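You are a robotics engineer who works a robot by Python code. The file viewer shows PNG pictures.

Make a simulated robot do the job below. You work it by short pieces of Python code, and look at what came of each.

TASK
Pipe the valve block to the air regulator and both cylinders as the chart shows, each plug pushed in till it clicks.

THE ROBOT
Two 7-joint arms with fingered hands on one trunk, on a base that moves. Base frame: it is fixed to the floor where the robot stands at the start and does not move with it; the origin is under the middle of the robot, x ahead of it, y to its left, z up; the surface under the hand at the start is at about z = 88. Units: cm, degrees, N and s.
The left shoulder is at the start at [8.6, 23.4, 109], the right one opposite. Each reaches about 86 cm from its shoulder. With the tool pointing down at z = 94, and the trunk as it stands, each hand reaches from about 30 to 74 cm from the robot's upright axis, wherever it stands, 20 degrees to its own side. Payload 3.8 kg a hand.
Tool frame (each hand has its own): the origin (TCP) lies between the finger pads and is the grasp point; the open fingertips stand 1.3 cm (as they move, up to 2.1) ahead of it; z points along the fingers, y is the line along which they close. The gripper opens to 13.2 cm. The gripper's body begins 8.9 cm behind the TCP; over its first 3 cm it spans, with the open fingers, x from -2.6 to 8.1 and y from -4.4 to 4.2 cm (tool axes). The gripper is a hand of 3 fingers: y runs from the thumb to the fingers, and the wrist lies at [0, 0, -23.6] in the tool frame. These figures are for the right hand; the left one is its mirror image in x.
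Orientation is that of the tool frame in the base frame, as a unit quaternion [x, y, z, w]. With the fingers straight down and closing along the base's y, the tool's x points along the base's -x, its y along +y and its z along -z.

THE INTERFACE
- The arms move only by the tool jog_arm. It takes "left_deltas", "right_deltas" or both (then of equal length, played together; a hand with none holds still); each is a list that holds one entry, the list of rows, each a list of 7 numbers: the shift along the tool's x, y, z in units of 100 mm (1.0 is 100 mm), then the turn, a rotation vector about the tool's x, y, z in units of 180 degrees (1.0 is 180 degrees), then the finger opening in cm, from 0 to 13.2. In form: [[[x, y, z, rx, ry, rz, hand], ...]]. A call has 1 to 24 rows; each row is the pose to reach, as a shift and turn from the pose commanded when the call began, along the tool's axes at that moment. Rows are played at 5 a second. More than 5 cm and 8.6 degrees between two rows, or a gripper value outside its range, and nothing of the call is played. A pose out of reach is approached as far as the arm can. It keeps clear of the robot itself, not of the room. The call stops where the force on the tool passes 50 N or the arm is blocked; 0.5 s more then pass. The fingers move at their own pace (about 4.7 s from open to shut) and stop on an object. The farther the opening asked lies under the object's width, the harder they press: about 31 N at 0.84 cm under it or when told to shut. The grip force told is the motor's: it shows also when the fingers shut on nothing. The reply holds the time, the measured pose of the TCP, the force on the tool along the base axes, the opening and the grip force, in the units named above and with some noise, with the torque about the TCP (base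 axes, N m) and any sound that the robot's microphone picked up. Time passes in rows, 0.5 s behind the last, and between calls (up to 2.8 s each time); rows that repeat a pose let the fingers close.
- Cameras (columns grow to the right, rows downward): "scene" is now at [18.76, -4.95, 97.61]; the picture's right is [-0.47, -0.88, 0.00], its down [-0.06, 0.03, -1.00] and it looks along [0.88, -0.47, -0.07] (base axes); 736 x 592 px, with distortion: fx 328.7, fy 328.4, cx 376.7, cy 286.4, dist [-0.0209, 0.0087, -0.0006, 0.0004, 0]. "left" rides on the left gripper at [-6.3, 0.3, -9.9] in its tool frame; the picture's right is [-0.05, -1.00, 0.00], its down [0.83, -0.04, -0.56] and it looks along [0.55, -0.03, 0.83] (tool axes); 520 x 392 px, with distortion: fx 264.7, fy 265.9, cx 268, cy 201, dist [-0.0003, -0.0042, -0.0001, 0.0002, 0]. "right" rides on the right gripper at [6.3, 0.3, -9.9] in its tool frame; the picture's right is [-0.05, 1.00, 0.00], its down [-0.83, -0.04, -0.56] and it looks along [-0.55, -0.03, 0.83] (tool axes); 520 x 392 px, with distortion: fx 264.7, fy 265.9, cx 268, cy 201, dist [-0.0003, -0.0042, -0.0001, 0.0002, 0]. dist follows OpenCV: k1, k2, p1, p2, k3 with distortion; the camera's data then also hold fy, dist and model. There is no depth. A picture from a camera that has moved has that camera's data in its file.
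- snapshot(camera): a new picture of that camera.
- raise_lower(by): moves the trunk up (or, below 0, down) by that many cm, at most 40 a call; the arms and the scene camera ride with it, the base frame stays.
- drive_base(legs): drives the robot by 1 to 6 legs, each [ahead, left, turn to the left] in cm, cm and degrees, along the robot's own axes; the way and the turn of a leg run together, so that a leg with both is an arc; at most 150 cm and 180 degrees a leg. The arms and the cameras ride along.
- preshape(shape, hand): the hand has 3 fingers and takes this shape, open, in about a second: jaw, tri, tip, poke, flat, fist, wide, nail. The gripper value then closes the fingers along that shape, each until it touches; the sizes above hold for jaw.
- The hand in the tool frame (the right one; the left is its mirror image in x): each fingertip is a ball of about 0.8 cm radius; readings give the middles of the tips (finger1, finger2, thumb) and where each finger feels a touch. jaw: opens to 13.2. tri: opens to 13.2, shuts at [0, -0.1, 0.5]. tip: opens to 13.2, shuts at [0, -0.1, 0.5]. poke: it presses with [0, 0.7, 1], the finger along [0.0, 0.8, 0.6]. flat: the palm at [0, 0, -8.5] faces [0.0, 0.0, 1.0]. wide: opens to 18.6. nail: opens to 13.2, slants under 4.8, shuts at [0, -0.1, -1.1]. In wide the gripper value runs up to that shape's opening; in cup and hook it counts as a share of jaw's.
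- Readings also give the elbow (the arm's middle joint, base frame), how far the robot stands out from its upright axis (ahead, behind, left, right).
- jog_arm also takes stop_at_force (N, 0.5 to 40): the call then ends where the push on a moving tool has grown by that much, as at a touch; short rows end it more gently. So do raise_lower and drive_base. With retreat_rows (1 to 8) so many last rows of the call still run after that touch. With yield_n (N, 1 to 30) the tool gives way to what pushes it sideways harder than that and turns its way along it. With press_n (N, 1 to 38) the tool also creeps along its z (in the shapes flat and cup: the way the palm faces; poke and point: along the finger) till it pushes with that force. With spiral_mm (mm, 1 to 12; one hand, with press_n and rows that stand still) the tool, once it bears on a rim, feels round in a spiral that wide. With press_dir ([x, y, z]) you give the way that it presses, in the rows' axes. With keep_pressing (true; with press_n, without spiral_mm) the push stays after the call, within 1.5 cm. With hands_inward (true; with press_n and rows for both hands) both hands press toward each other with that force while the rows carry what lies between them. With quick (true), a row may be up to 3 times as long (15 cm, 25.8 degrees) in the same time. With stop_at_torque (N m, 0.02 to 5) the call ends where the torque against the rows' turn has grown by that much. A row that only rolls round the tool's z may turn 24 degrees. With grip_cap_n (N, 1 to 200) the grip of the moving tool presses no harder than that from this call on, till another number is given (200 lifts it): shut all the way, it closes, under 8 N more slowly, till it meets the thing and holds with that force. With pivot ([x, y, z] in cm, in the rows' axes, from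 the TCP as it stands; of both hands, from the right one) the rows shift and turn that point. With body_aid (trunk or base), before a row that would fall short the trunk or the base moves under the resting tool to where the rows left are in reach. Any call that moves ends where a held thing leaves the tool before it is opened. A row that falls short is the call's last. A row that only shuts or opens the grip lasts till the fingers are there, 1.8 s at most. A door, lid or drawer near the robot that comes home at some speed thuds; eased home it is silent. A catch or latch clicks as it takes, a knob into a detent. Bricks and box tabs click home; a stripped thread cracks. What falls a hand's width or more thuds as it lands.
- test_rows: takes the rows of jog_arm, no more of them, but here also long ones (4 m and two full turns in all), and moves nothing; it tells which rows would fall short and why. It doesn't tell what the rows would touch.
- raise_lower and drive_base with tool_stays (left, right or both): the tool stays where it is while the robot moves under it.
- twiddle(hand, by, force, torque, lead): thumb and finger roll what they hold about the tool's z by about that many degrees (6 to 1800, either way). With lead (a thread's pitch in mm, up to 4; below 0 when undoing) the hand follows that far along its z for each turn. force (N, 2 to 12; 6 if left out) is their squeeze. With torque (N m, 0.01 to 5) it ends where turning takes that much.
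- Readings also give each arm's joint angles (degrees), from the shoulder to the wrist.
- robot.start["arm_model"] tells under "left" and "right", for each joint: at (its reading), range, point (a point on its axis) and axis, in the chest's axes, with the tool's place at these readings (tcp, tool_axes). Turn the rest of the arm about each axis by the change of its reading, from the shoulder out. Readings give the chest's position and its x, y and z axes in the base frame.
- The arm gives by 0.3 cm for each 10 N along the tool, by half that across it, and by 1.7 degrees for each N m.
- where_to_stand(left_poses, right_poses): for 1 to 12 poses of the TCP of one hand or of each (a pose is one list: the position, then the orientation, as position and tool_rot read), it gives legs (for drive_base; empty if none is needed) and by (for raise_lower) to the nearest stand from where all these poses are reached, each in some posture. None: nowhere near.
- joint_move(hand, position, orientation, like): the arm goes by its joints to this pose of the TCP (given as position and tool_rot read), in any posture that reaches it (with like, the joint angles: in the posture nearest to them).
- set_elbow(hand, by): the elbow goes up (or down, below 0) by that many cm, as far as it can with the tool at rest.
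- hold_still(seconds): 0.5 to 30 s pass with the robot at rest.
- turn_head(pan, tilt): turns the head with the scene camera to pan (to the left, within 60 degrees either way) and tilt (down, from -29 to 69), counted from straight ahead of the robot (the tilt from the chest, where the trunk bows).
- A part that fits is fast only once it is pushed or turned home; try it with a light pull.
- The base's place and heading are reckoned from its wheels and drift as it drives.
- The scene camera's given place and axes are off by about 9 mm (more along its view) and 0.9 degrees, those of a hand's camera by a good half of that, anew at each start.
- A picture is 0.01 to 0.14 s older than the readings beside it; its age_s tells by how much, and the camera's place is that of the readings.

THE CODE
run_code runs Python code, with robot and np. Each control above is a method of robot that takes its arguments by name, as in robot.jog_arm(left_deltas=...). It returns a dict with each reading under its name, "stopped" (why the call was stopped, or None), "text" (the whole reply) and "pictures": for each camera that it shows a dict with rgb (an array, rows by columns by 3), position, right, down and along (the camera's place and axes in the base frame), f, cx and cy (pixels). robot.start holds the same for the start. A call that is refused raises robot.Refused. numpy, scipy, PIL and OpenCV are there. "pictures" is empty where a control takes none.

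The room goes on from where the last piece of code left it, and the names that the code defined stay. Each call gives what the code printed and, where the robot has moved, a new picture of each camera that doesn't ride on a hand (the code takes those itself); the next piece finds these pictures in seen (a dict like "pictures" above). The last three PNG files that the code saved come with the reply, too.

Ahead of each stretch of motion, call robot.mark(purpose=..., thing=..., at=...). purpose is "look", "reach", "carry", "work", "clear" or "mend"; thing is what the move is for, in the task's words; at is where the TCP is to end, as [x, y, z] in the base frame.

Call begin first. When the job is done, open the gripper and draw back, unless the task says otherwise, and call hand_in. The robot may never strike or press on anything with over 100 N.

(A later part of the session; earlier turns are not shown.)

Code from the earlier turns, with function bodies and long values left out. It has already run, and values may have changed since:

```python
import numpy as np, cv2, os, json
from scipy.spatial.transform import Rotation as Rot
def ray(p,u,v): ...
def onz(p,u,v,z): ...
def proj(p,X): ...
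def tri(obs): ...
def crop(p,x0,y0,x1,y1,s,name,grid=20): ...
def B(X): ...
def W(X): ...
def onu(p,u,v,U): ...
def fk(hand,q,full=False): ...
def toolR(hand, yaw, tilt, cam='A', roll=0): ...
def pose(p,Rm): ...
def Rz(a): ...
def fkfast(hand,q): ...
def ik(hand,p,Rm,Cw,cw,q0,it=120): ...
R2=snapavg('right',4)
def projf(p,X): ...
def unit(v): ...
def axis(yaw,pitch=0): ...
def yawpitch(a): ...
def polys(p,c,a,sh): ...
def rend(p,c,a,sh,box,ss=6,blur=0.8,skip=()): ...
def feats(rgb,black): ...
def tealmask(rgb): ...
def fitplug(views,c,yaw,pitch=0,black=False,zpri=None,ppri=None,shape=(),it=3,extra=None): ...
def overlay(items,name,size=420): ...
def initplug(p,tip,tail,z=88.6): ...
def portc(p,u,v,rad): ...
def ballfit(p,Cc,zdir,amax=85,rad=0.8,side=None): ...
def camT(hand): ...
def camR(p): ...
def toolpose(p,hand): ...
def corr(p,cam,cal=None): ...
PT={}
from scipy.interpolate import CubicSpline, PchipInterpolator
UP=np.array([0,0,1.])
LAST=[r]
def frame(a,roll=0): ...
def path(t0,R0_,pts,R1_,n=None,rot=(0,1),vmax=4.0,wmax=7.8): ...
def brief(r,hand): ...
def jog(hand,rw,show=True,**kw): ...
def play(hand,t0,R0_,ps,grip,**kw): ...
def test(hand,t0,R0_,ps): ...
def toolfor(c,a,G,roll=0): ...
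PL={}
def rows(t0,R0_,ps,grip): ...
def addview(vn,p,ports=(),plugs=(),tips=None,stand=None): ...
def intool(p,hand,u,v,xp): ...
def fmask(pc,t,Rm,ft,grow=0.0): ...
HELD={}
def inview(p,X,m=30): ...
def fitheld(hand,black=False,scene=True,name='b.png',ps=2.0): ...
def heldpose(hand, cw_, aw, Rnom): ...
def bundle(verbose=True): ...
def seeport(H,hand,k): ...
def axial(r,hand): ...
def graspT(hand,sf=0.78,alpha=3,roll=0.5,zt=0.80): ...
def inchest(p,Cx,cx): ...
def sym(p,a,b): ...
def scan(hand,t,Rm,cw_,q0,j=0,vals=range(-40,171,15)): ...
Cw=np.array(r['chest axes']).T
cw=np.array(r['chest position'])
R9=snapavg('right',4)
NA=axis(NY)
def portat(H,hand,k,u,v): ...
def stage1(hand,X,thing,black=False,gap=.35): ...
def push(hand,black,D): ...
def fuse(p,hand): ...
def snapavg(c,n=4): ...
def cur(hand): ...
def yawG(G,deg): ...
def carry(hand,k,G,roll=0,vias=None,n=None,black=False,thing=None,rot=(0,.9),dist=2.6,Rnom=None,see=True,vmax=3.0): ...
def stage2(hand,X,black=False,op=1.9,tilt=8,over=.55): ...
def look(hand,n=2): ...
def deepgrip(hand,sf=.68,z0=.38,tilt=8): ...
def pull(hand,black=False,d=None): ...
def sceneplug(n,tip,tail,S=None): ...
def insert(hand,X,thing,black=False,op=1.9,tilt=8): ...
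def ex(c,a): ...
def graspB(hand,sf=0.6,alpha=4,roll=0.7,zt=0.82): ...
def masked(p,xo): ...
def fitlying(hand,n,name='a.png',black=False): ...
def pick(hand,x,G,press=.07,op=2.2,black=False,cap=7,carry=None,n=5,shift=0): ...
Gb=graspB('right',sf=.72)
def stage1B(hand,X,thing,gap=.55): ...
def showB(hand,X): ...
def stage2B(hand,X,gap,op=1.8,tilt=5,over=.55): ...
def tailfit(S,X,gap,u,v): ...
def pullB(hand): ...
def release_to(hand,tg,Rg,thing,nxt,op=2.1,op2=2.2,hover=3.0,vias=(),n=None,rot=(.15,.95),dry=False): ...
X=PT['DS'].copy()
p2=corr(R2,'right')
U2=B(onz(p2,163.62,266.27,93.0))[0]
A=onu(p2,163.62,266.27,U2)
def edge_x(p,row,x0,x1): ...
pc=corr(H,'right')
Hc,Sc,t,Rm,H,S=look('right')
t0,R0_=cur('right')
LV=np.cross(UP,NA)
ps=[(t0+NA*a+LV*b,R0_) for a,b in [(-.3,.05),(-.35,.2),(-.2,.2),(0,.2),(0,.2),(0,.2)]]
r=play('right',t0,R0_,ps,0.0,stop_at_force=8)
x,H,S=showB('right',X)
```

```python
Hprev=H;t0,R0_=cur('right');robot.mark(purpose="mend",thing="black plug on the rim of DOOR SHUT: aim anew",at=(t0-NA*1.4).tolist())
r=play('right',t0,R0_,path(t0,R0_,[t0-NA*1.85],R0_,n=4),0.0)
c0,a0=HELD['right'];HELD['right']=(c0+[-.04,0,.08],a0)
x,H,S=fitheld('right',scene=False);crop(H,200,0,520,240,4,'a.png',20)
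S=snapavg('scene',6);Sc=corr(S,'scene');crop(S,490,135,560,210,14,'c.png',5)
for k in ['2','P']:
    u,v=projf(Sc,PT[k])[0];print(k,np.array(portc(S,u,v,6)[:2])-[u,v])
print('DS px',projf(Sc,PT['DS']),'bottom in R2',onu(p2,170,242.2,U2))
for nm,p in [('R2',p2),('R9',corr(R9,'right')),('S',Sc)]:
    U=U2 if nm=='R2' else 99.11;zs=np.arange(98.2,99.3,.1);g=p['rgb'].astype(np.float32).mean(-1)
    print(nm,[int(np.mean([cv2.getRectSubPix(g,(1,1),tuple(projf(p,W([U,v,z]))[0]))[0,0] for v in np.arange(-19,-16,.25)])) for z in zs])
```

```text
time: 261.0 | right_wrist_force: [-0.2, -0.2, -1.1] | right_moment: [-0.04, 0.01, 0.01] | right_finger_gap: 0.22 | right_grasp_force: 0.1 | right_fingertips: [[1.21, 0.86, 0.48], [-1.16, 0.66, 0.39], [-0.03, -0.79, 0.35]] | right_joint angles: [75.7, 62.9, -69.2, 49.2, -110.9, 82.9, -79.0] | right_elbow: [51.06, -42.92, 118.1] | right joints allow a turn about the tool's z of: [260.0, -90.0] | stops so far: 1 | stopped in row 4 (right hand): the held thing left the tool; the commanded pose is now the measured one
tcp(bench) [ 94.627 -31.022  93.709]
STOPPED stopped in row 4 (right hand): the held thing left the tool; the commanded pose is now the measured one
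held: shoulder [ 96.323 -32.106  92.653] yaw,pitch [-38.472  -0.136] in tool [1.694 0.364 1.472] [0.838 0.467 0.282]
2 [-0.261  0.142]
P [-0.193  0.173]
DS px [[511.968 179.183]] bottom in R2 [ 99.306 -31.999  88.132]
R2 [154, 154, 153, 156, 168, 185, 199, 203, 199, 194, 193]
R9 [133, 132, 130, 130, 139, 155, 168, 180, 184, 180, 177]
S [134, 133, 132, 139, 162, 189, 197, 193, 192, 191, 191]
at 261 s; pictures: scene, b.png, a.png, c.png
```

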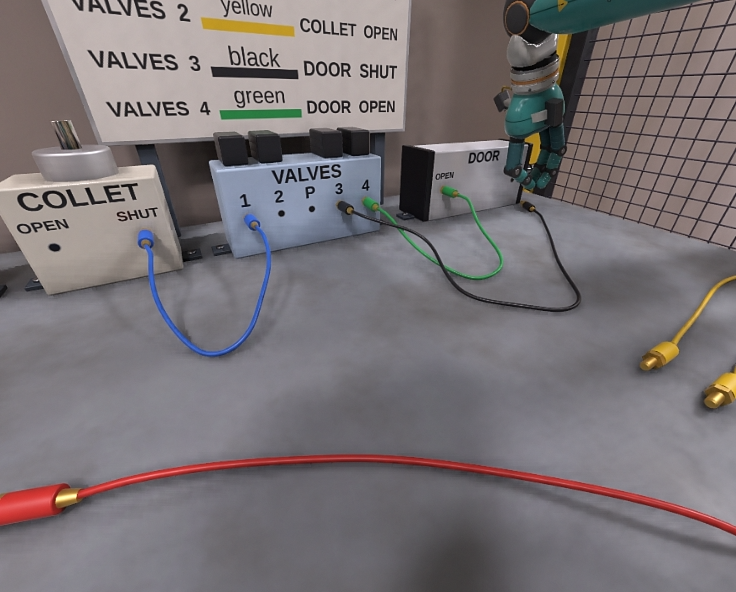

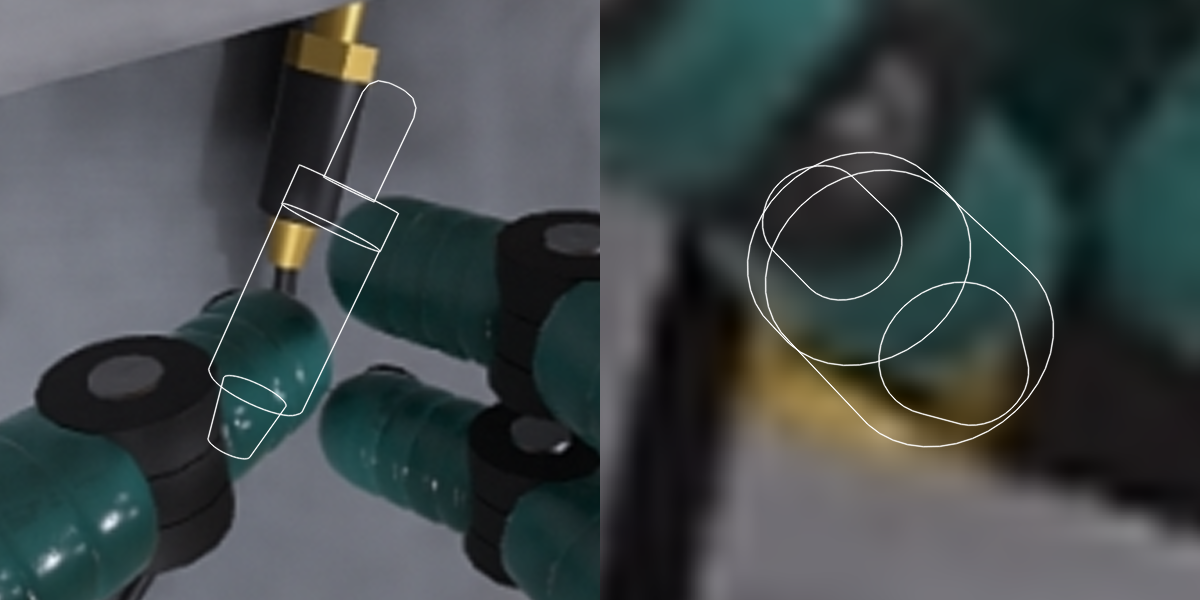

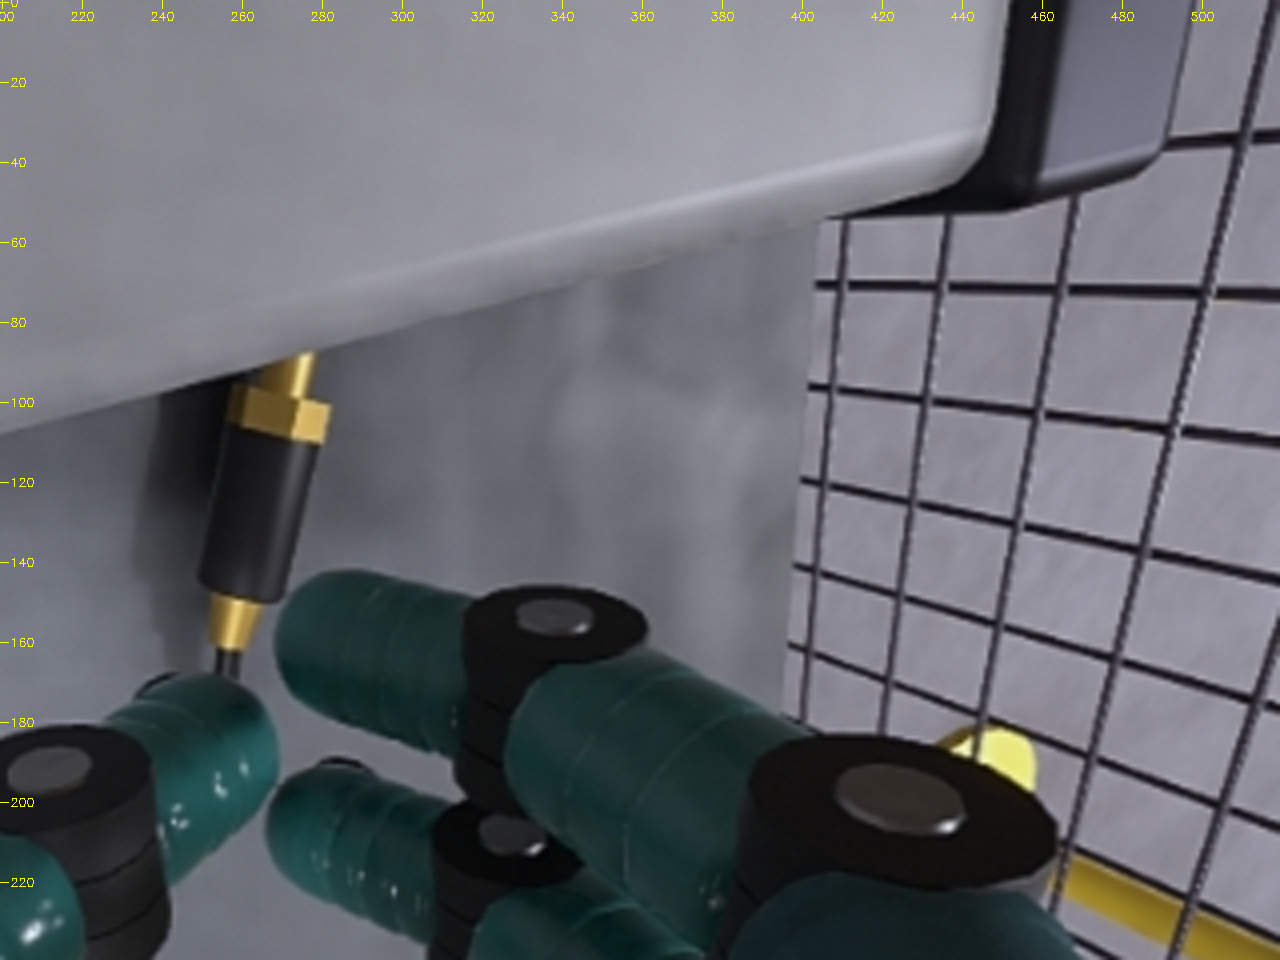

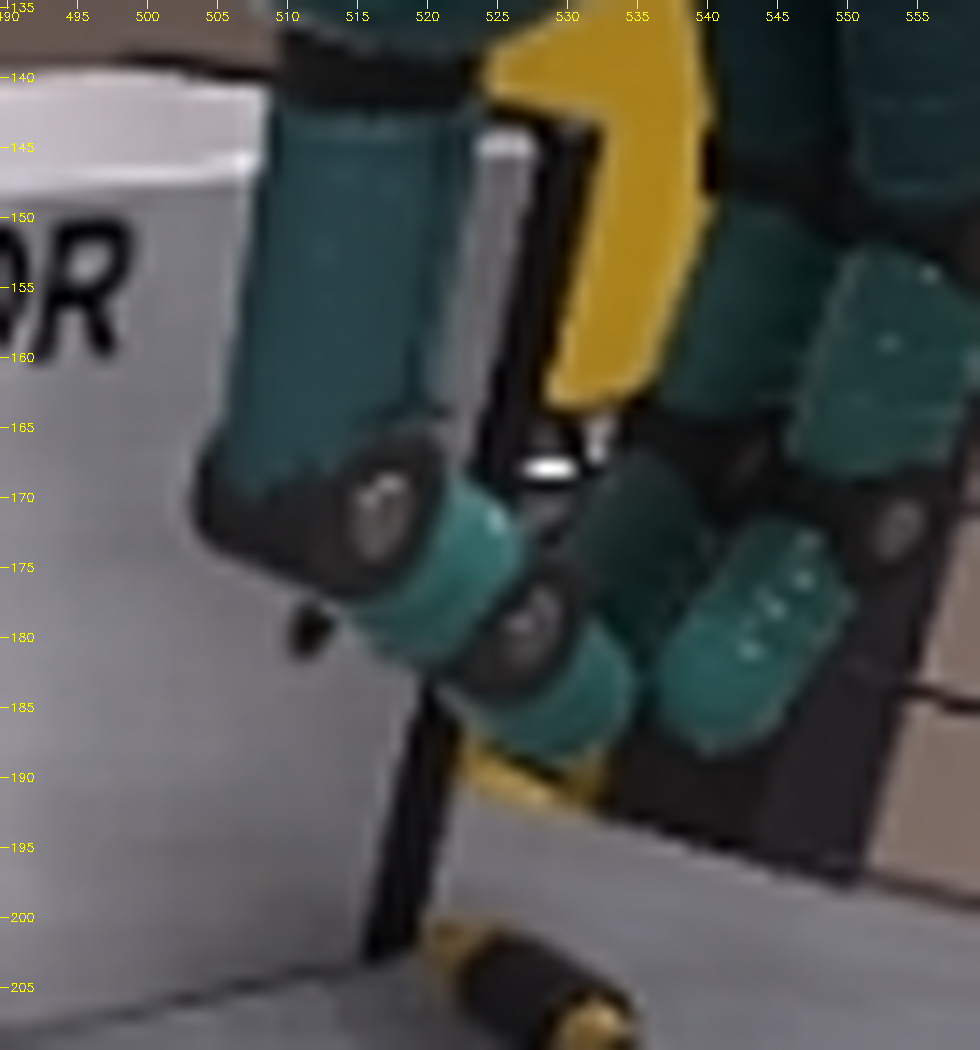

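```python
Hc,Sc,t,Rm,H,S=look('right',3)
A_=onz(Hc,270,99,88.64);B_=onz(Hc,256.5,161,88.64);yw=yawpitch(A_-B_)[0];print(B(A_),yw)
m=Hc['mask'].copy();yy,xx=np.mgrid[:392,:520];m|=yy<96-(xx-260)*.255;Hc['mask']=m
x=fitplug([Hc],A_,yw,zpri=(88.64,.002),ppri=(0,.1),it=3);PL['k1']=x;print(B(x[:3]),x[3:]);overlay([(Hc,x),(Sc,x)],'b.png',500)
t0,R0_=cur('right')
for nm,g in [('B4',Gb),('B10',graspB('right',.72,10,3.5,.87)),('A10',graspT('right',.72,10,3.5,.87))]:
    tg,Rg=toolfor(x[:3],axis(x[3]),g);print(nm,B(tg),test('right',t0,R0_,path(t0,R0_,[tg],Rg,n=8)).split('\n')[0])
    for pt,rad in [([0,-4.9,-4.3],1.3),([1.2,4.6,-4.35],1.2),([-1.2,4.6,-4.35],1.2),([1.2,3.55,-1.05],1.0),([-1.2,3.55,-1.05],1.0),([6.3,.3,-9.3],0),([-4.4,0,-10.4],0)]: print('   ',pt,(B(tg+Rg@np.array(pt))+[rad,0,0]).round(1))
for p_ in (corr(Hprev,'right'),Hc): 
    print(B(p_['position']))
print([B(onz(Hc,edge_x(H,row,xc-6,xc+5),row,98.8)).round(2) for row,xc in [(5,451),(20,449)]])
print([B(onz(corr(Hprev,'right'),edge_x(Hprev,row,425,445),row,98.8)).round(2) for row in (20,60)])
print('hose',[B(onz(Sc,u,v,88.25)).round(0)[:2].tolist() for u,v in [(540,214),(553,245),(570,280),(580,300),(555,311),(490,303)]])
```

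```text
[ 97.252 -33.815  88.64 ] -24.96667096010219
[ 97.284 -33.827  88.64 ] [-24.825   0.061]
B4 [ 95.505 -33.048  89.458] right hand would fall short: row 6, 7, 8 (row 6: the arm is stretched; short by 0.7 cm and 4.0 degrees; the last pose is in reach with the trunk moved by -5.0 cm; with body_aid the robot looks for a place from which the rows are in reach)
    [0, -4.9, -4.3] [ 98.6 -28.4  93.7]
    [1.2, 4.6, -4.35] [ 95.6 -37.5  93.9]
    [-1.2, 4.6, -4.35] [ 93.4 -36.5  93.8]
    [1.2, 3.55, -1.05] [ 96.  -36.7  90.6]
    [-1.2, 3.55, -1.05] [ 93.9 -35.7  90.5]
    [6.3, 0.3, -9.3] [100.5 -35.6  99.2]
    [-4.4, 0, -10.4] [ 90.9 -30.8  99.5]
B10 [ 95.489 -32.994  89.498] every row is in reach
    [0, -4.9, -4.3] [ 98.3 -28.   93.4]
    [1.2, 4.6, -4.35] [ 95.3 -37.1  94.3]
    [-1.2, 4.6, -4.35] [ 93.1 -36.1  93.8]
    [1.2, 3.55, -1.05] [ 95.9 -36.6  91. ]
    [-1.2, 3.55, -1.05] [ 93.8 -35.6  90.5]
    [6.3, 0.3, -9.3] [ 99.8 -34.6  99.7]
    [-4.4, 0, -10.4] [ 90.2 -29.9  99. ]
A10 [ 95.487 -32.998  89.498] right hand would fall short: row 14, 15, 16, 17, 18, 19, 20, 21, 22, 23, 24 (row 14: joint 7 at its end (1 is at the shoulder); short by 0.1 cm and 3.0 degrees; another posture of the arm reaches the last pose; with body_aid the robot looks for a place from which the rows are in reach)
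    [0, -4.9, -4.3] [ 93.9 -37.4  93.4]
    [1.2, 4.6, -4.35] [ 96.8 -28.2  93.8]
    [-1.2, 4.6, -4.35] [ 98.9 -29.3  94.3]
    [1.2, 3.55, -1.05] [ 96.7 -29.3  90.5]
    [-1.2, 3.55, -1.05] [ 98.8 -30.3  91. ]
    [6.3, 0.3, -9.3] [ 88.3 -29.9  97.6]
    [-4.4, 0, -10.4] [ 97.5 -34.7 100.5]
[101.539 -28.115 103.295]
[ 99.992 -28.042 103.169]
[array([ 99.98, -33.78,  98.8 ]), array([ 99.73, -33.78,  98.8 ])]
[array([101.25, -33.87,  98.8 ]), array([100.52, -33.88,  98.8 ])]
hose [[93.0, -33.0], [83.0, -22.0], [75.0, -15.0], [72.0, -12.0], [72.0, -8.0], [76.0, -3.0]]
at 261 s; pictures: scene, b.png
```

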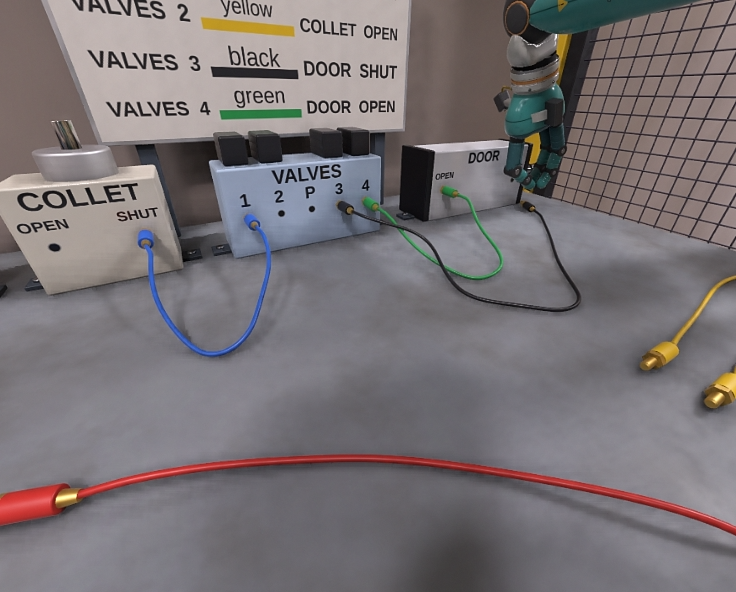

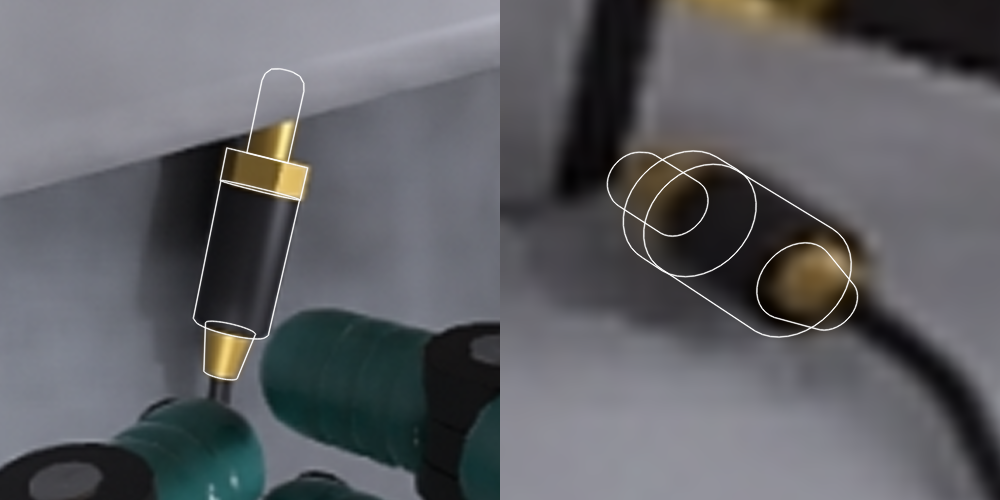

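```python
H=snapavg('right',2);S=snapavg('scene',2)
crop(H,0,0,520,392,2,'a.png',0);crop(S,0,0,736,592,2,'b.png',0)
print(LAST[0]['text'])
```

```text
time: 261.0
left_position: [90.0, 24.6, 104.21]
left_tool_rot: [0.958, -0.283, 0.048, 0.013]
left_wrist_force: [0.5, -0.3, 0.8]
left_moment: [0.0, -0.03, 0.0]
left_finger_gap: 4.05
left_grasp_force: 0.0
left_shape: tip
left_fingertips: [[-1.22, 2.81, 0.47], [1.24, 2.82, 0.44], [-0.12, -2.83, 0.48]]
left_joint angles: [76.2, 96.4, -57.3, 128.0, -78.0, 85.2, 132.1]
left_elbow: [77.55, 53.82, 127.15]
right_position: [74.65, -65.79, 93.77]
right_tool_rot: [0.945, -0.255, -0.007, 0.203]
right_wrist_force: [-0.2, -0.2, -1.1]
right_moment: [-0.04, 0.01, 0.01]
right_finger_gap: 0.22
right_grasp_force: 0.1
right_shape: jaw
right_fingertips: [[1.21, 0.86, 0.48], [-1.16, 0.66, 0.39], [-0.03, -0.79, 0.35]]
right_joint angles: [75.7, 62.9, -69.2, 49.2, -110.9, 82.9, -79.0]
right_elbow: [51.06, -42.92, 118.1]
right joints allow a turn about the tool's z of: [260.0, -90.0]
trunk travel left (down, up): [-48.3, -0.2]
robot x, y, heading: [45.12, 8.87, -23.9]
stands out: [65.1, 28.0, 61.1, 60.5]
chest position: [43.52, 10.02, 118.43]
chest axes: [[0.9105, -0.3978, -0.1125], [0.4004, 0.9164, 0.0], [0.1031, -0.045, 0.9937]]
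head pan, tilt: [-30.0, 30.1]
stops so far: 1
stopped in row 4 (right hand): the held thing left the tool; the commanded pose is now the measured one
at 261 s; pictures: a.png, b.png
```

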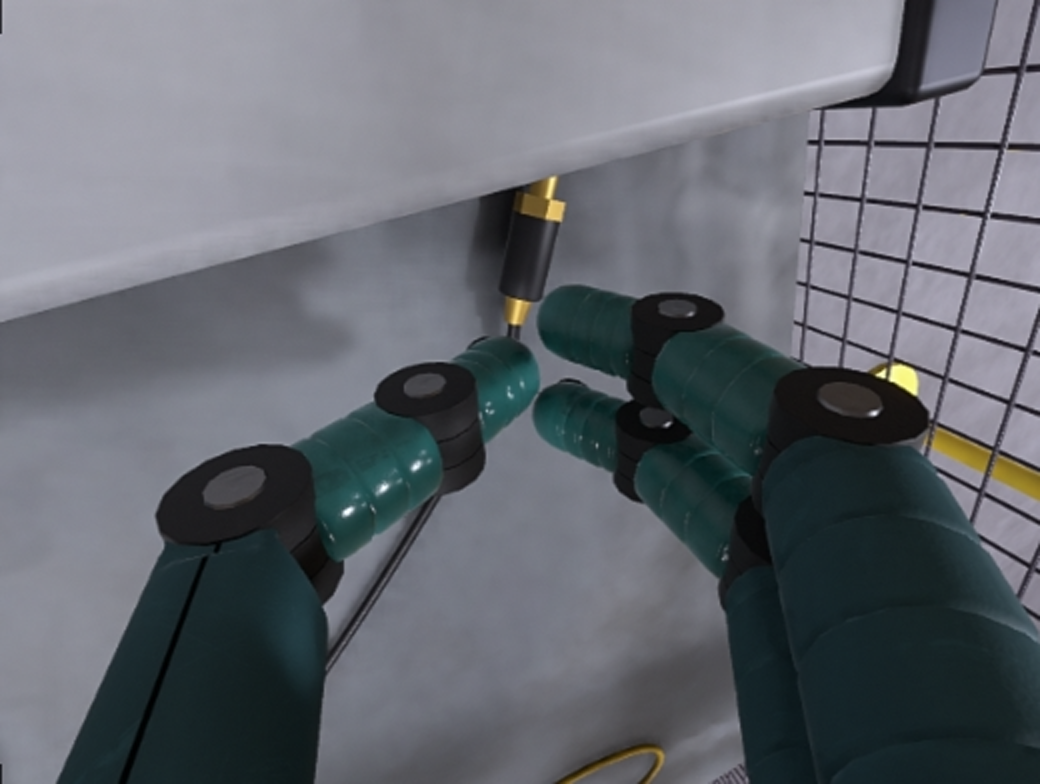

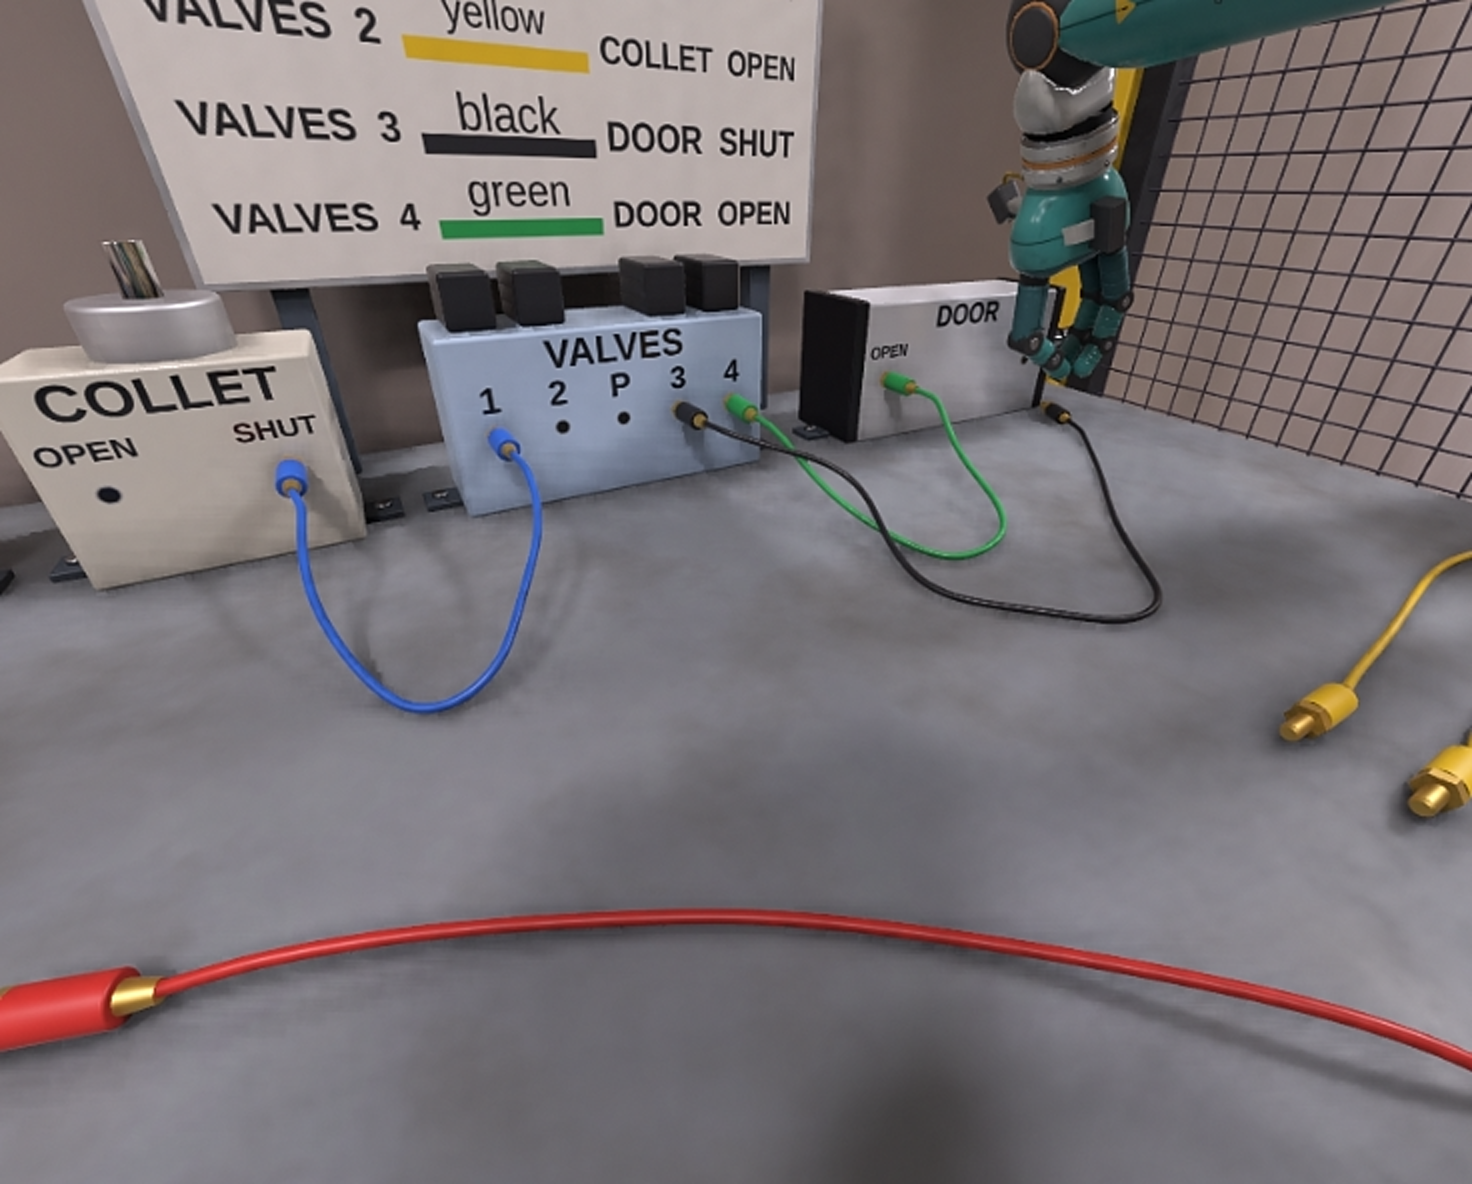

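```python
def handsph(op):
    g=op/2+.8;ft=[[1.2,g,.5],[-1.2,g,.5],[0,-g,.45]];S=[]
    for i,f in enumerate(np.array(ft)):
        dip=f+(np.array([0,1.6,-1.5]) if i<2 else np.array([0,-1.05,-1.8]));pip=f+(np.array([0,2.9,-4.8]) if i<2 else np.array([0,-3.1,-4.7]));mcp=np.array([f[0],3.0*np.sign(f[1]),-9.5])
        r0=.8 if i<2 else .88
        for A,Bq,ra,rb in [(f,dip,r0,r0+.2),(dip,pip,r0+.3,r0+.4),(pip,mcp,1.25,1.3)]:
            for s in np.linspace(0,1,6): S.append((*(A+(Bq-A)*s),ra+(rb-ra)*s))
    return np.array(S)
def boxd(P,lo,hi): return np.linalg.norm(np.maximum(0,np.maximum(lo-P,P-hi)),axis=1)
def clr(t,Rm,op):
    S=handsph(op);P=B(t+S[:,:3]@Rm.T)
    d1=boxd(P,np.array([99.1,-34,88]),np.array([106,-12,98.8]))-S[:,3];d2=boxd(P,np.array([98.8,-35,88]),np.array([106,-33.9,99.0]))-S[:,3]
    return round(min(d1.min(),d2.min()),2),round((P[:,2]-S[:,3]).min()-88,2)
x=PL['k1'];q0=np.array(LAST[0]['right_joint angles'],float);qA=q0.copy();qA[6]=110
for al,zt in [(4,.82),(8,.85),(10,.87),(12,.9),(15,.95)]:
    for dy in (0,6):
        G=yawG(graspT('right',.72,al,.7,zt),dy);tg,Rg=toolfor(x[:3],axis(x[3]),G)
        out=[]
        for dz in (0,-5):
            q,e,el=ik('right',tg,Rg,Cw,cw+[0,0,dz],qA);out.append((q.round(0),round(e,2)))
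        print(al,dy,B(tg),clr(tg,Rg,2.2),out)
print('DS')
for al in (4,10):
  for ro in (0,-10,-22):
    G=graspT('right',.72,al,.7,.87);tg,Rg=toolfor(PT['DS']+NA*.5,NA,G,ro);out=[]
    for dz in (0,-5):
        q,e,el=ik('right',tg,Rg,Cw,cw+[0,0,dz],qA);out.append((q.round(0),round(e,2)))
    print(al,ro,out)
print('AIR')
for al in (4,10):
  for ro in (10,20,30):
    G=graspT('right',.72,al,.7,.87);tg,Rg=toolfor(PT['AIR']+NA*.5,NA,G,ro);out=[]
    for dz in (0,-5):
        q,e,el=ik('right',tg,Rg,Cw,cw+[0,0,dz],qA);out.append((q.round(0),round(e,2)))
    print(al,ro,out)
```

```text
4 0 [ 95.538 -32.975  89.458] (np.float64(-0.5), np.float64(0.1)) [(array([ 78.,  49., -67.,   3., -88.,  78.,  83.]), np.float64(1.65)), (array([ 83.,  51., -68.,   3., -89.,  83.,  83.]), np.float64(1.4))]
4 6 [ 95.538 -32.975  89.458] (np.float64(-0.07), np.float64(0.1)) [(array([ 78.,  50., -67.,   3., -88.,  78.,  77.]), np.float64(1.69)), (array([ 83.,  51., -68.,   3., -89.,  83.,  77.]), np.float64(1.44))]
8 0 [ 95.515 -32.964  89.482] (np.float64(-0.19), np.float64(0.04)) [(array([ 78.,  51., -71.,   7., -84.,  75.,  85.]), np.float64(0.4)), (array([ 84.,  55., -89.,  11., -69.,  78.,  87.]), np.float64(0.14))]
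8 6 [ 95.515 -32.964  89.482] (np.float64(0.25), np.float64(0.04)) [(array([ 78.,  51., -70.,   6., -83.,  75.,  78.]), np.float64(0.53)), (array([ 82.,  55., -75.,  11., -81.,  80.,  81.]), np.float64(0.21))]
10 0 [ 95.505 -32.96   89.497] (np.float64(-0.04), np.float64(0.02)) [(array([ 74.,  58., -68.,  21., -86.,  73.,  93.]), np.float64(0.0)), (array([ 79.,  62., -71.,  27., -85.,  77.,  95.]), np.float64(0.0))]
10 6 [ 95.505 -32.96   89.497] (np.float64(0.4), np.float64(0.02)) [(array([ 75.,  57., -68.,  18., -85.,  73.,  84.]), np.float64(0.0)), (array([ 79.,  62., -70.,  25., -84.,  77.,  88.]), np.float64(0.0))]
12 0 [ 95.496 -32.957  89.521] (np.float64(0.11), np.float64(0.01)) [(array([ 72.,  62., -68.,  32., -87.,  70.,  98.]), np.float64(0.0)), (array([ 77.,  66., -70.,  35., -86.,  75., 100.]), np.float64(0.0))]
12 6 [ 95.496 -32.957  89.521] (np.float64(0.47), np.float64(0.01)) [(array([ 72.,  62., -67.,  30., -86.,  71.,  91.]), np.float64(0.0)), (array([ 77.,  66., -69.,  34., -85.,  75.,  93.]), np.float64(0.0))]
15 0 [ 95.486 -32.952  89.558] (np.float64(0.23), np.float64(-0.01)) [(array([ 69.,  67., -67.,  41., -89.,  67., 104.]), np.float64(0.0)), (array([ 74.,  70., -69.,  44., -88.,  71., 105.]), np.float64(0.0))]
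15 6 [ 95.486 -32.952  89.558] (np.float64(0.54), np.float64(-0.01)) [(array([ 69.,  67., -66.,  40., -87.,  67.,  96.]), np.float64(0.0)), (array([ 74.,  70., -68.,  43., -86.,  71.,  97.]), np.float64(0.0))]
DS
4 0 [(array([ 83.,  53., -76.,  10., -80.,  80.,  63.]), np.float64(2.3)), (array([ 85.,  58., -68.,  18., -89.,  87.,  68.]), np.float64(2.41))]
4 -10 [(array([ 84.,  48., -76.,   6., -90.,  79.,  65.]), np.float64(0.9)), (array([ 87.,  55., -77.,  18., -91.,  83.,  71.]), np.float64(0.85))]
4 -22 [(array([ 84.,  56., -85.,  31., -97.,  76.,  85.]), np.float64(0.0)), (array([ 89.,  58., -86.,  33., -96.,  80.,  84.]), np.float64(0.0))]
10 0 [(array([ 80.,  56., -68.,  16., -85.,  78.,  65.]), np.float64(0.91)), (array([ 85.,  58., -69.,  17., -85.,  82.,  66.]), np.float64(0.89))]
10 -10 [(array([ 80.,  61., -74.,  32., -90.,  73.,  77.]), np.float64(0.0)), (array([ 85.,  62., -77.,  32., -89.,  78.,  77.]), np.float64(0.0))]
10 -22 [(array([  81.,   64.,  -83.,   48., -100.,   70.,   93.]), np.float64(0.0)), (array([ 87.,  66., -84.,  49., -98.,  75.,  91.]), np.float64(0.0))]
AIR
4 10 [(array([101.,  -5., -76.,  21., -84.,  70., 135.]), np.float64(3.47)), (array([105.,  -7., -66.,  15., -91.,  77., 132.]), np.float64(3.75))]
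4 20 [(array([ 98.,  -6., -64.,  16., -88.,  69., 127.]), np.float64(2.34)), (array([103.,  -5., -64.,  13., -84.,  73., 127.]), np.float64(2.08))]
4 30 [(array([ 95.,  -2., -64.,  18., -79.,  64., 122.]), np.float64(0.95)), (array([100.,  -1., -64.,  17., -77.,  68., 124.]), np.float64(0.7))]
10 10 [(array([100.,  -7., -71.,  19., -93.,  70., 136.]), np.float64(2.34)), (array([105.,  -6., -70.,  19., -91.,  74., 136.]), np.float64(2.2))]
10 20 [(array([ 99.,  -6., -70.,  16., -86.,  65., 130.]), np.float64(0.72)), (array([104.,  -5., -70.,  16., -83.,  69., 130.]), np.float64(0.49))]
10 30 [(array([ 93.,   3., -66.,  31., -86.,  59., 133.]), np.float64(0.0)), (array([ 97.,   5., -65.,  34., -85.,  63., 136.]), np.float64(0.0))]
at 261 s; pictures: none, as the robot has not moved
```

```python
Gk=graspT('right',.72,10.5,.7,.89)
x=PL['k1'];tg,Rg=toolfor(x[:3],axis(x[3]),yawG(Gk,6))
t0,R0_=cur('right')
def twistpath(t0,R0_,pts,R1_,sign,m=24,ease=.08):
    z0,z1=R0_[:,2],R1_[:,2];v=np.cross(z0,z1);sw=v/np.linalg.norm(v)*np.arctan2(np.linalg.norm(v),z0@z1)
    Rs=Rot.from_rotvec(sw).as_matrix()@R0_;D=Rs.T@R1_;tw=np.arctan2(D[1,0],D[0,0])
    if tw*sign<0: tw+=sign*2*np.pi
    Q=np.vstack([t0]+list(pts));d=np.r_[0,np.cumsum(np.linalg.norm(np.diff(Q,axis=0),axis=1)+1e-4)];d/=d[-1];sp=PchipInterpolator(d,B(Q))
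    k=np.arange(m+1)/m;vel=np.minimum(1,np.minimum(k[:-1]+.5/m,1-k[:-1]-.5/m)/ease+.15);s=np.r_[0,np.cumsum(vel)];s/=s[-1]
    ps=[(W(sp(si)),Rot.from_rotvec(sw*si).as_matrix()@R0_@Rot.from_rotvec([0,0,tw*si]).as_matrix()) for si in s]
    print('twist',np.degrees(tw),'swing',np.degrees(np.linalg.norm(sw)),'max step',max(np.degrees(np.linalg.norm(Rot.from_matrix(a[1].T@b[1]).as_rotvec())) for a,b in zip(ps,ps[1:])))
    return ps[1:]
hv=tg+UP*3
ps=twistpath(t0,R0_,[W([92.2,-31.3,94.0]),hv],Rg,1)
for t,Rm in ps: print(B(t),clr(t,Rm,2.2),B(t+Rm@[6.3,0,-9.9]))
print(test('right',t0,R0_,ps+[(tg,Rg)]))
```

```text
twist 194.02482277577496 swing 21.72670078253628 max step 8.606991350682666
[ 94.433 -31.023  93.744] (np.float64(2.64), np.float64(3.74)) [100.149 -28.162 103.584]
[ 94.013 -31.031  93.811] (np.float64(2.42), np.float64(3.87)) [ 99.448 -29.086 104.028]
[ 93.596 -31.05   93.87 ] (np.float64(2.18), np.float64(4.01)) [ 98.603 -30.061 104.436]
[ 93.22  -31.076  93.915] (np.float64(1.95), np.float64(4.15)) [ 97.678 -30.999 104.77 ]
[ 92.893 -31.109  93.949] (np.float64(1.74), np.float64(4.28)) [ 96.69  -31.88  105.026]
[ 92.622 -31.148  93.973] (np.float64(1.55), np.float64(4.41)) [ 95.659 -32.687 105.202]
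[ 92.412 -31.191  93.988] (np.float64(1.39), np.float64(4.49)) [ 94.609 -33.403 105.301]
[ 92.27  -31.237  93.997] (np.float64(1.25), np.float64(4.4)) [ 93.563 -34.013 105.325]
[ 92.204 -31.285  94.   ] (np.float64(1.15), np.float64(4.31)) [ 92.546 -34.506 105.278]
[ 92.205 -31.336  93.996] (np.float64(1.08), np.float64(4.24)) [ 91.57  -34.875 105.166]
[ 92.233 -31.398  93.975] (np.float64(1.09), np.float64(4.18)) [ 90.615 -35.122 104.985]
[ 92.286 -31.472  93.938] (np.float64(1.18), np.float64(4.12)) [ 89.7   -35.247 104.743]
[ 92.368 -31.557  93.884] (np.float64(1.36), np.float64(4.06)) [ 88.848 -35.249 104.451]
[ 92.481 -31.653  93.814] (np.float64(1.38), np.float64(4.01)) [ 88.08  -35.132 104.12 ]
[ 92.628 -31.758  93.729] (np.float64(1.59), np.float64(3.97)) [ 87.416 -34.903 103.762]
[ 92.811 -31.873  93.63 ] (np.float64(1.93), np.float64(3.92)) [ 86.876 -34.571 103.387]
[ 93.032 -31.997  93.517] (np.float64(2.33), np.float64(3.81)) [ 86.475 -34.149 103.008]
[ 93.295 -32.13   93.391] (np.float64(2.82), np.float64(3.66)) [ 86.229 -33.652 102.635]
[ 93.602 -32.27   93.252] (np.float64(3.28), np.float64(3.53)) [ 86.149 -33.096 102.278]
[ 93.954 -32.418  93.101] (np.float64(3.39), np.float64(3.41)) [ 86.244 -32.5   101.946]
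[ 94.356 -32.573  92.938] (np.float64(2.66), np.float64(3.29)) [ 86.522 -31.883 101.647]
[ 94.809 -32.734  92.764] (np.float64(1.72), np.float64(3.17)) [ 86.985 -31.267 101.385]
[ 95.28  -32.889  92.593] (np.float64(0.82), np.float64(3.07)) [ 87.583 -30.712 101.18 ]
[ 95.502 -32.959  92.515] (np.float64(0.43), np.float64(3.03)) [ 87.898 -30.478 101.101]
every row is in reach
right fingertips at the last pose, as now bent (base frame): [[74.5, -66.5, 89.2], [76.1, -68.2, 89.8], [74.2, -68.5, 89.6]]
at 261 s; pictures: scene
```

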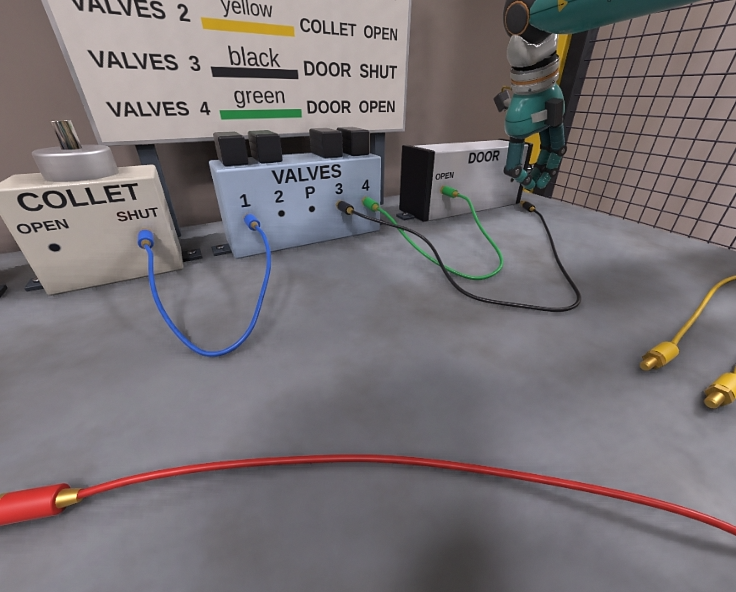

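```python
hv=tg+UP*3-NA*.7
ps=twistpath(t0,R0_,[W([91.9,-31.3,94.0]),hv],Rg,1,ease=.05)
robot.mark(purpose="mend",thing="black hose's fallen plug",at=tg.tolist())
r=play('right',t0,R0_,ps,[0.4]*10+[2.2]*14)
x=fitlying('right','k1',black=True)
H=snapavg('right',3);crop(H,0,0,520,392,2,'b.png',0)
print(projf(corr(H,'right'),PT['DS']))
X=seeport(H,'right','DS')
```

```text
twist 194.02482277577496 swing 21.72670078253628 max step 8.439568027604084
time: 266.9 | right_wrist_force: [-1.0, -0.4, -0.2] | right_moment: [0.03, 0.0, 0.01] | right_finger_gap: 2.16 | right_grasp_force: 0.1 | right_fingertips: [[1.18, 1.94, 0.51], [-1.22, 1.94, 0.6], [0.03, -2.03, 0.37]] | right_joint angles: [68.9, 63.2, -49.2, 34.4, -100.3, 79.2, 92.4] | right_elbow: [49.49, -43.73, 116.6] | right joints allow a turn about the tool's z of: [80.0, -260.0] | stops so far: 1
tcp(bench) [ 94.736 -32.931  92.896]
k1 [ 97.087 -33.817  88.64 ] [-24.566   0.081] moved [-0.197  0.01   0.   ] 0.3
[[323.649 242.497]]
port DS px 326.8 240.3 r 7.3 seen at [ 99.079 -31.327  92.935] off [-0.032  0.187 -0.066]
at 267 s; pictures: scene, a.png, b.png
```

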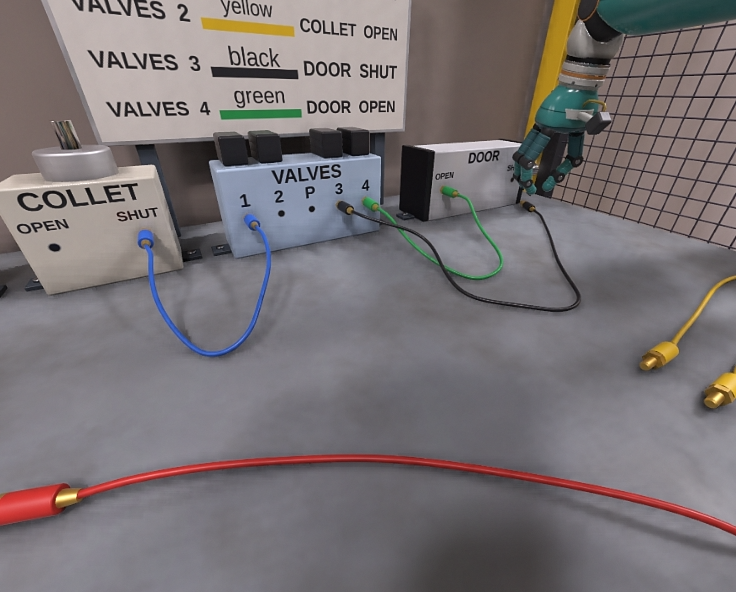

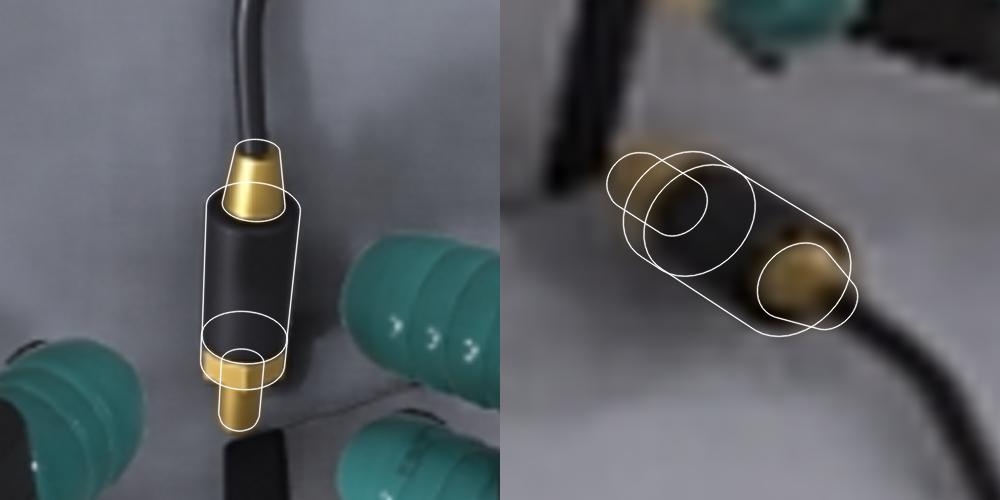

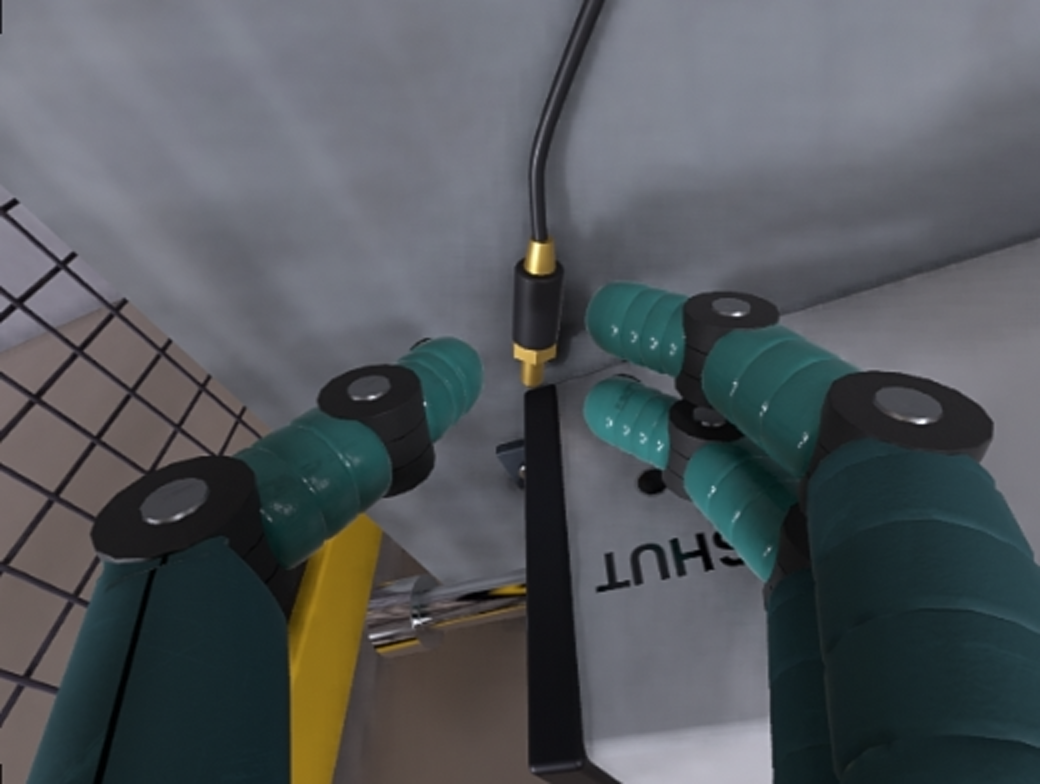

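```python
ti,Ri=toolfor(PT['DS'],NA,Gk,-16)
r=pick('right',x,yawG(Gk,4),black=True,carry=("black hose's plug to DOOR SHUT",ti),press=.05)
```

```text
time: 270.2 | right_wrist_force: [1.5, 1.9, 4.2] | right_mean force: [1.38, 1.56, 4.29] | right_moment: [0.06, 0.01, -0.02] | right_finger_gap: 0.71 | right_grasp_force: 4.7 | right_fingertips: [[1.23, 1.11, 0.55], [-1.18, 0.87, 0.45], [0.05, -1.29, 0.41]] | right_touch: [[1.3, 0.83, 1.23], [-0.96, 0.35, 0.86], [0.0, -0.69, 0.73]] | right_joint angles: [70.0, 57.4, -49.9, 23.7, -100.6, 76.0, 88.9] | right_elbow: [52.15, -41.98, 115.37] | right joints allow a turn about the tool's z of: [80.0, -260.0] | stops so far: 1
tcp(bench) [ 95.374 -32.818  89.663]
time: 271.2 | right_wrist_force: [0.3, 0.4, 0.5] | right_moment: [0.05, -0.03, -0.02] | right_finger_gap: 0.12 | right_grasp_force: 0.0 | right_fingertips: [[1.2, 0.57, 0.48], [-1.14, 0.57, 0.51], [0.06, -1.01, 0.4]] | right_joint angles: [70.9, 58.9, -50.2, 25.8, -100.9, 77.7, 90.0] | right_elbow: [51.89, -42.63, 116.07] | right joints allow a turn about the tool's z of: [80.0, -260.0] | stops so far: 1 | stopped in row 3 (right hand): the held thing left the tool; the commanded pose is now the measured one
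tcp(bench) [ 95.35  -33.004  91.334]
STOPPED stopped in row 3 (right hand): the held thing left the tool; the commanded pose is now the measured one
held: shoulder [ 98.094 -33.878  90.728] yaw,pitch [-24.376   3.739] in tool [-2.717  0.136  1.123] [-0.991 -0.066  0.117]
at 271 s; pictures: scene, b.png, a.png
```

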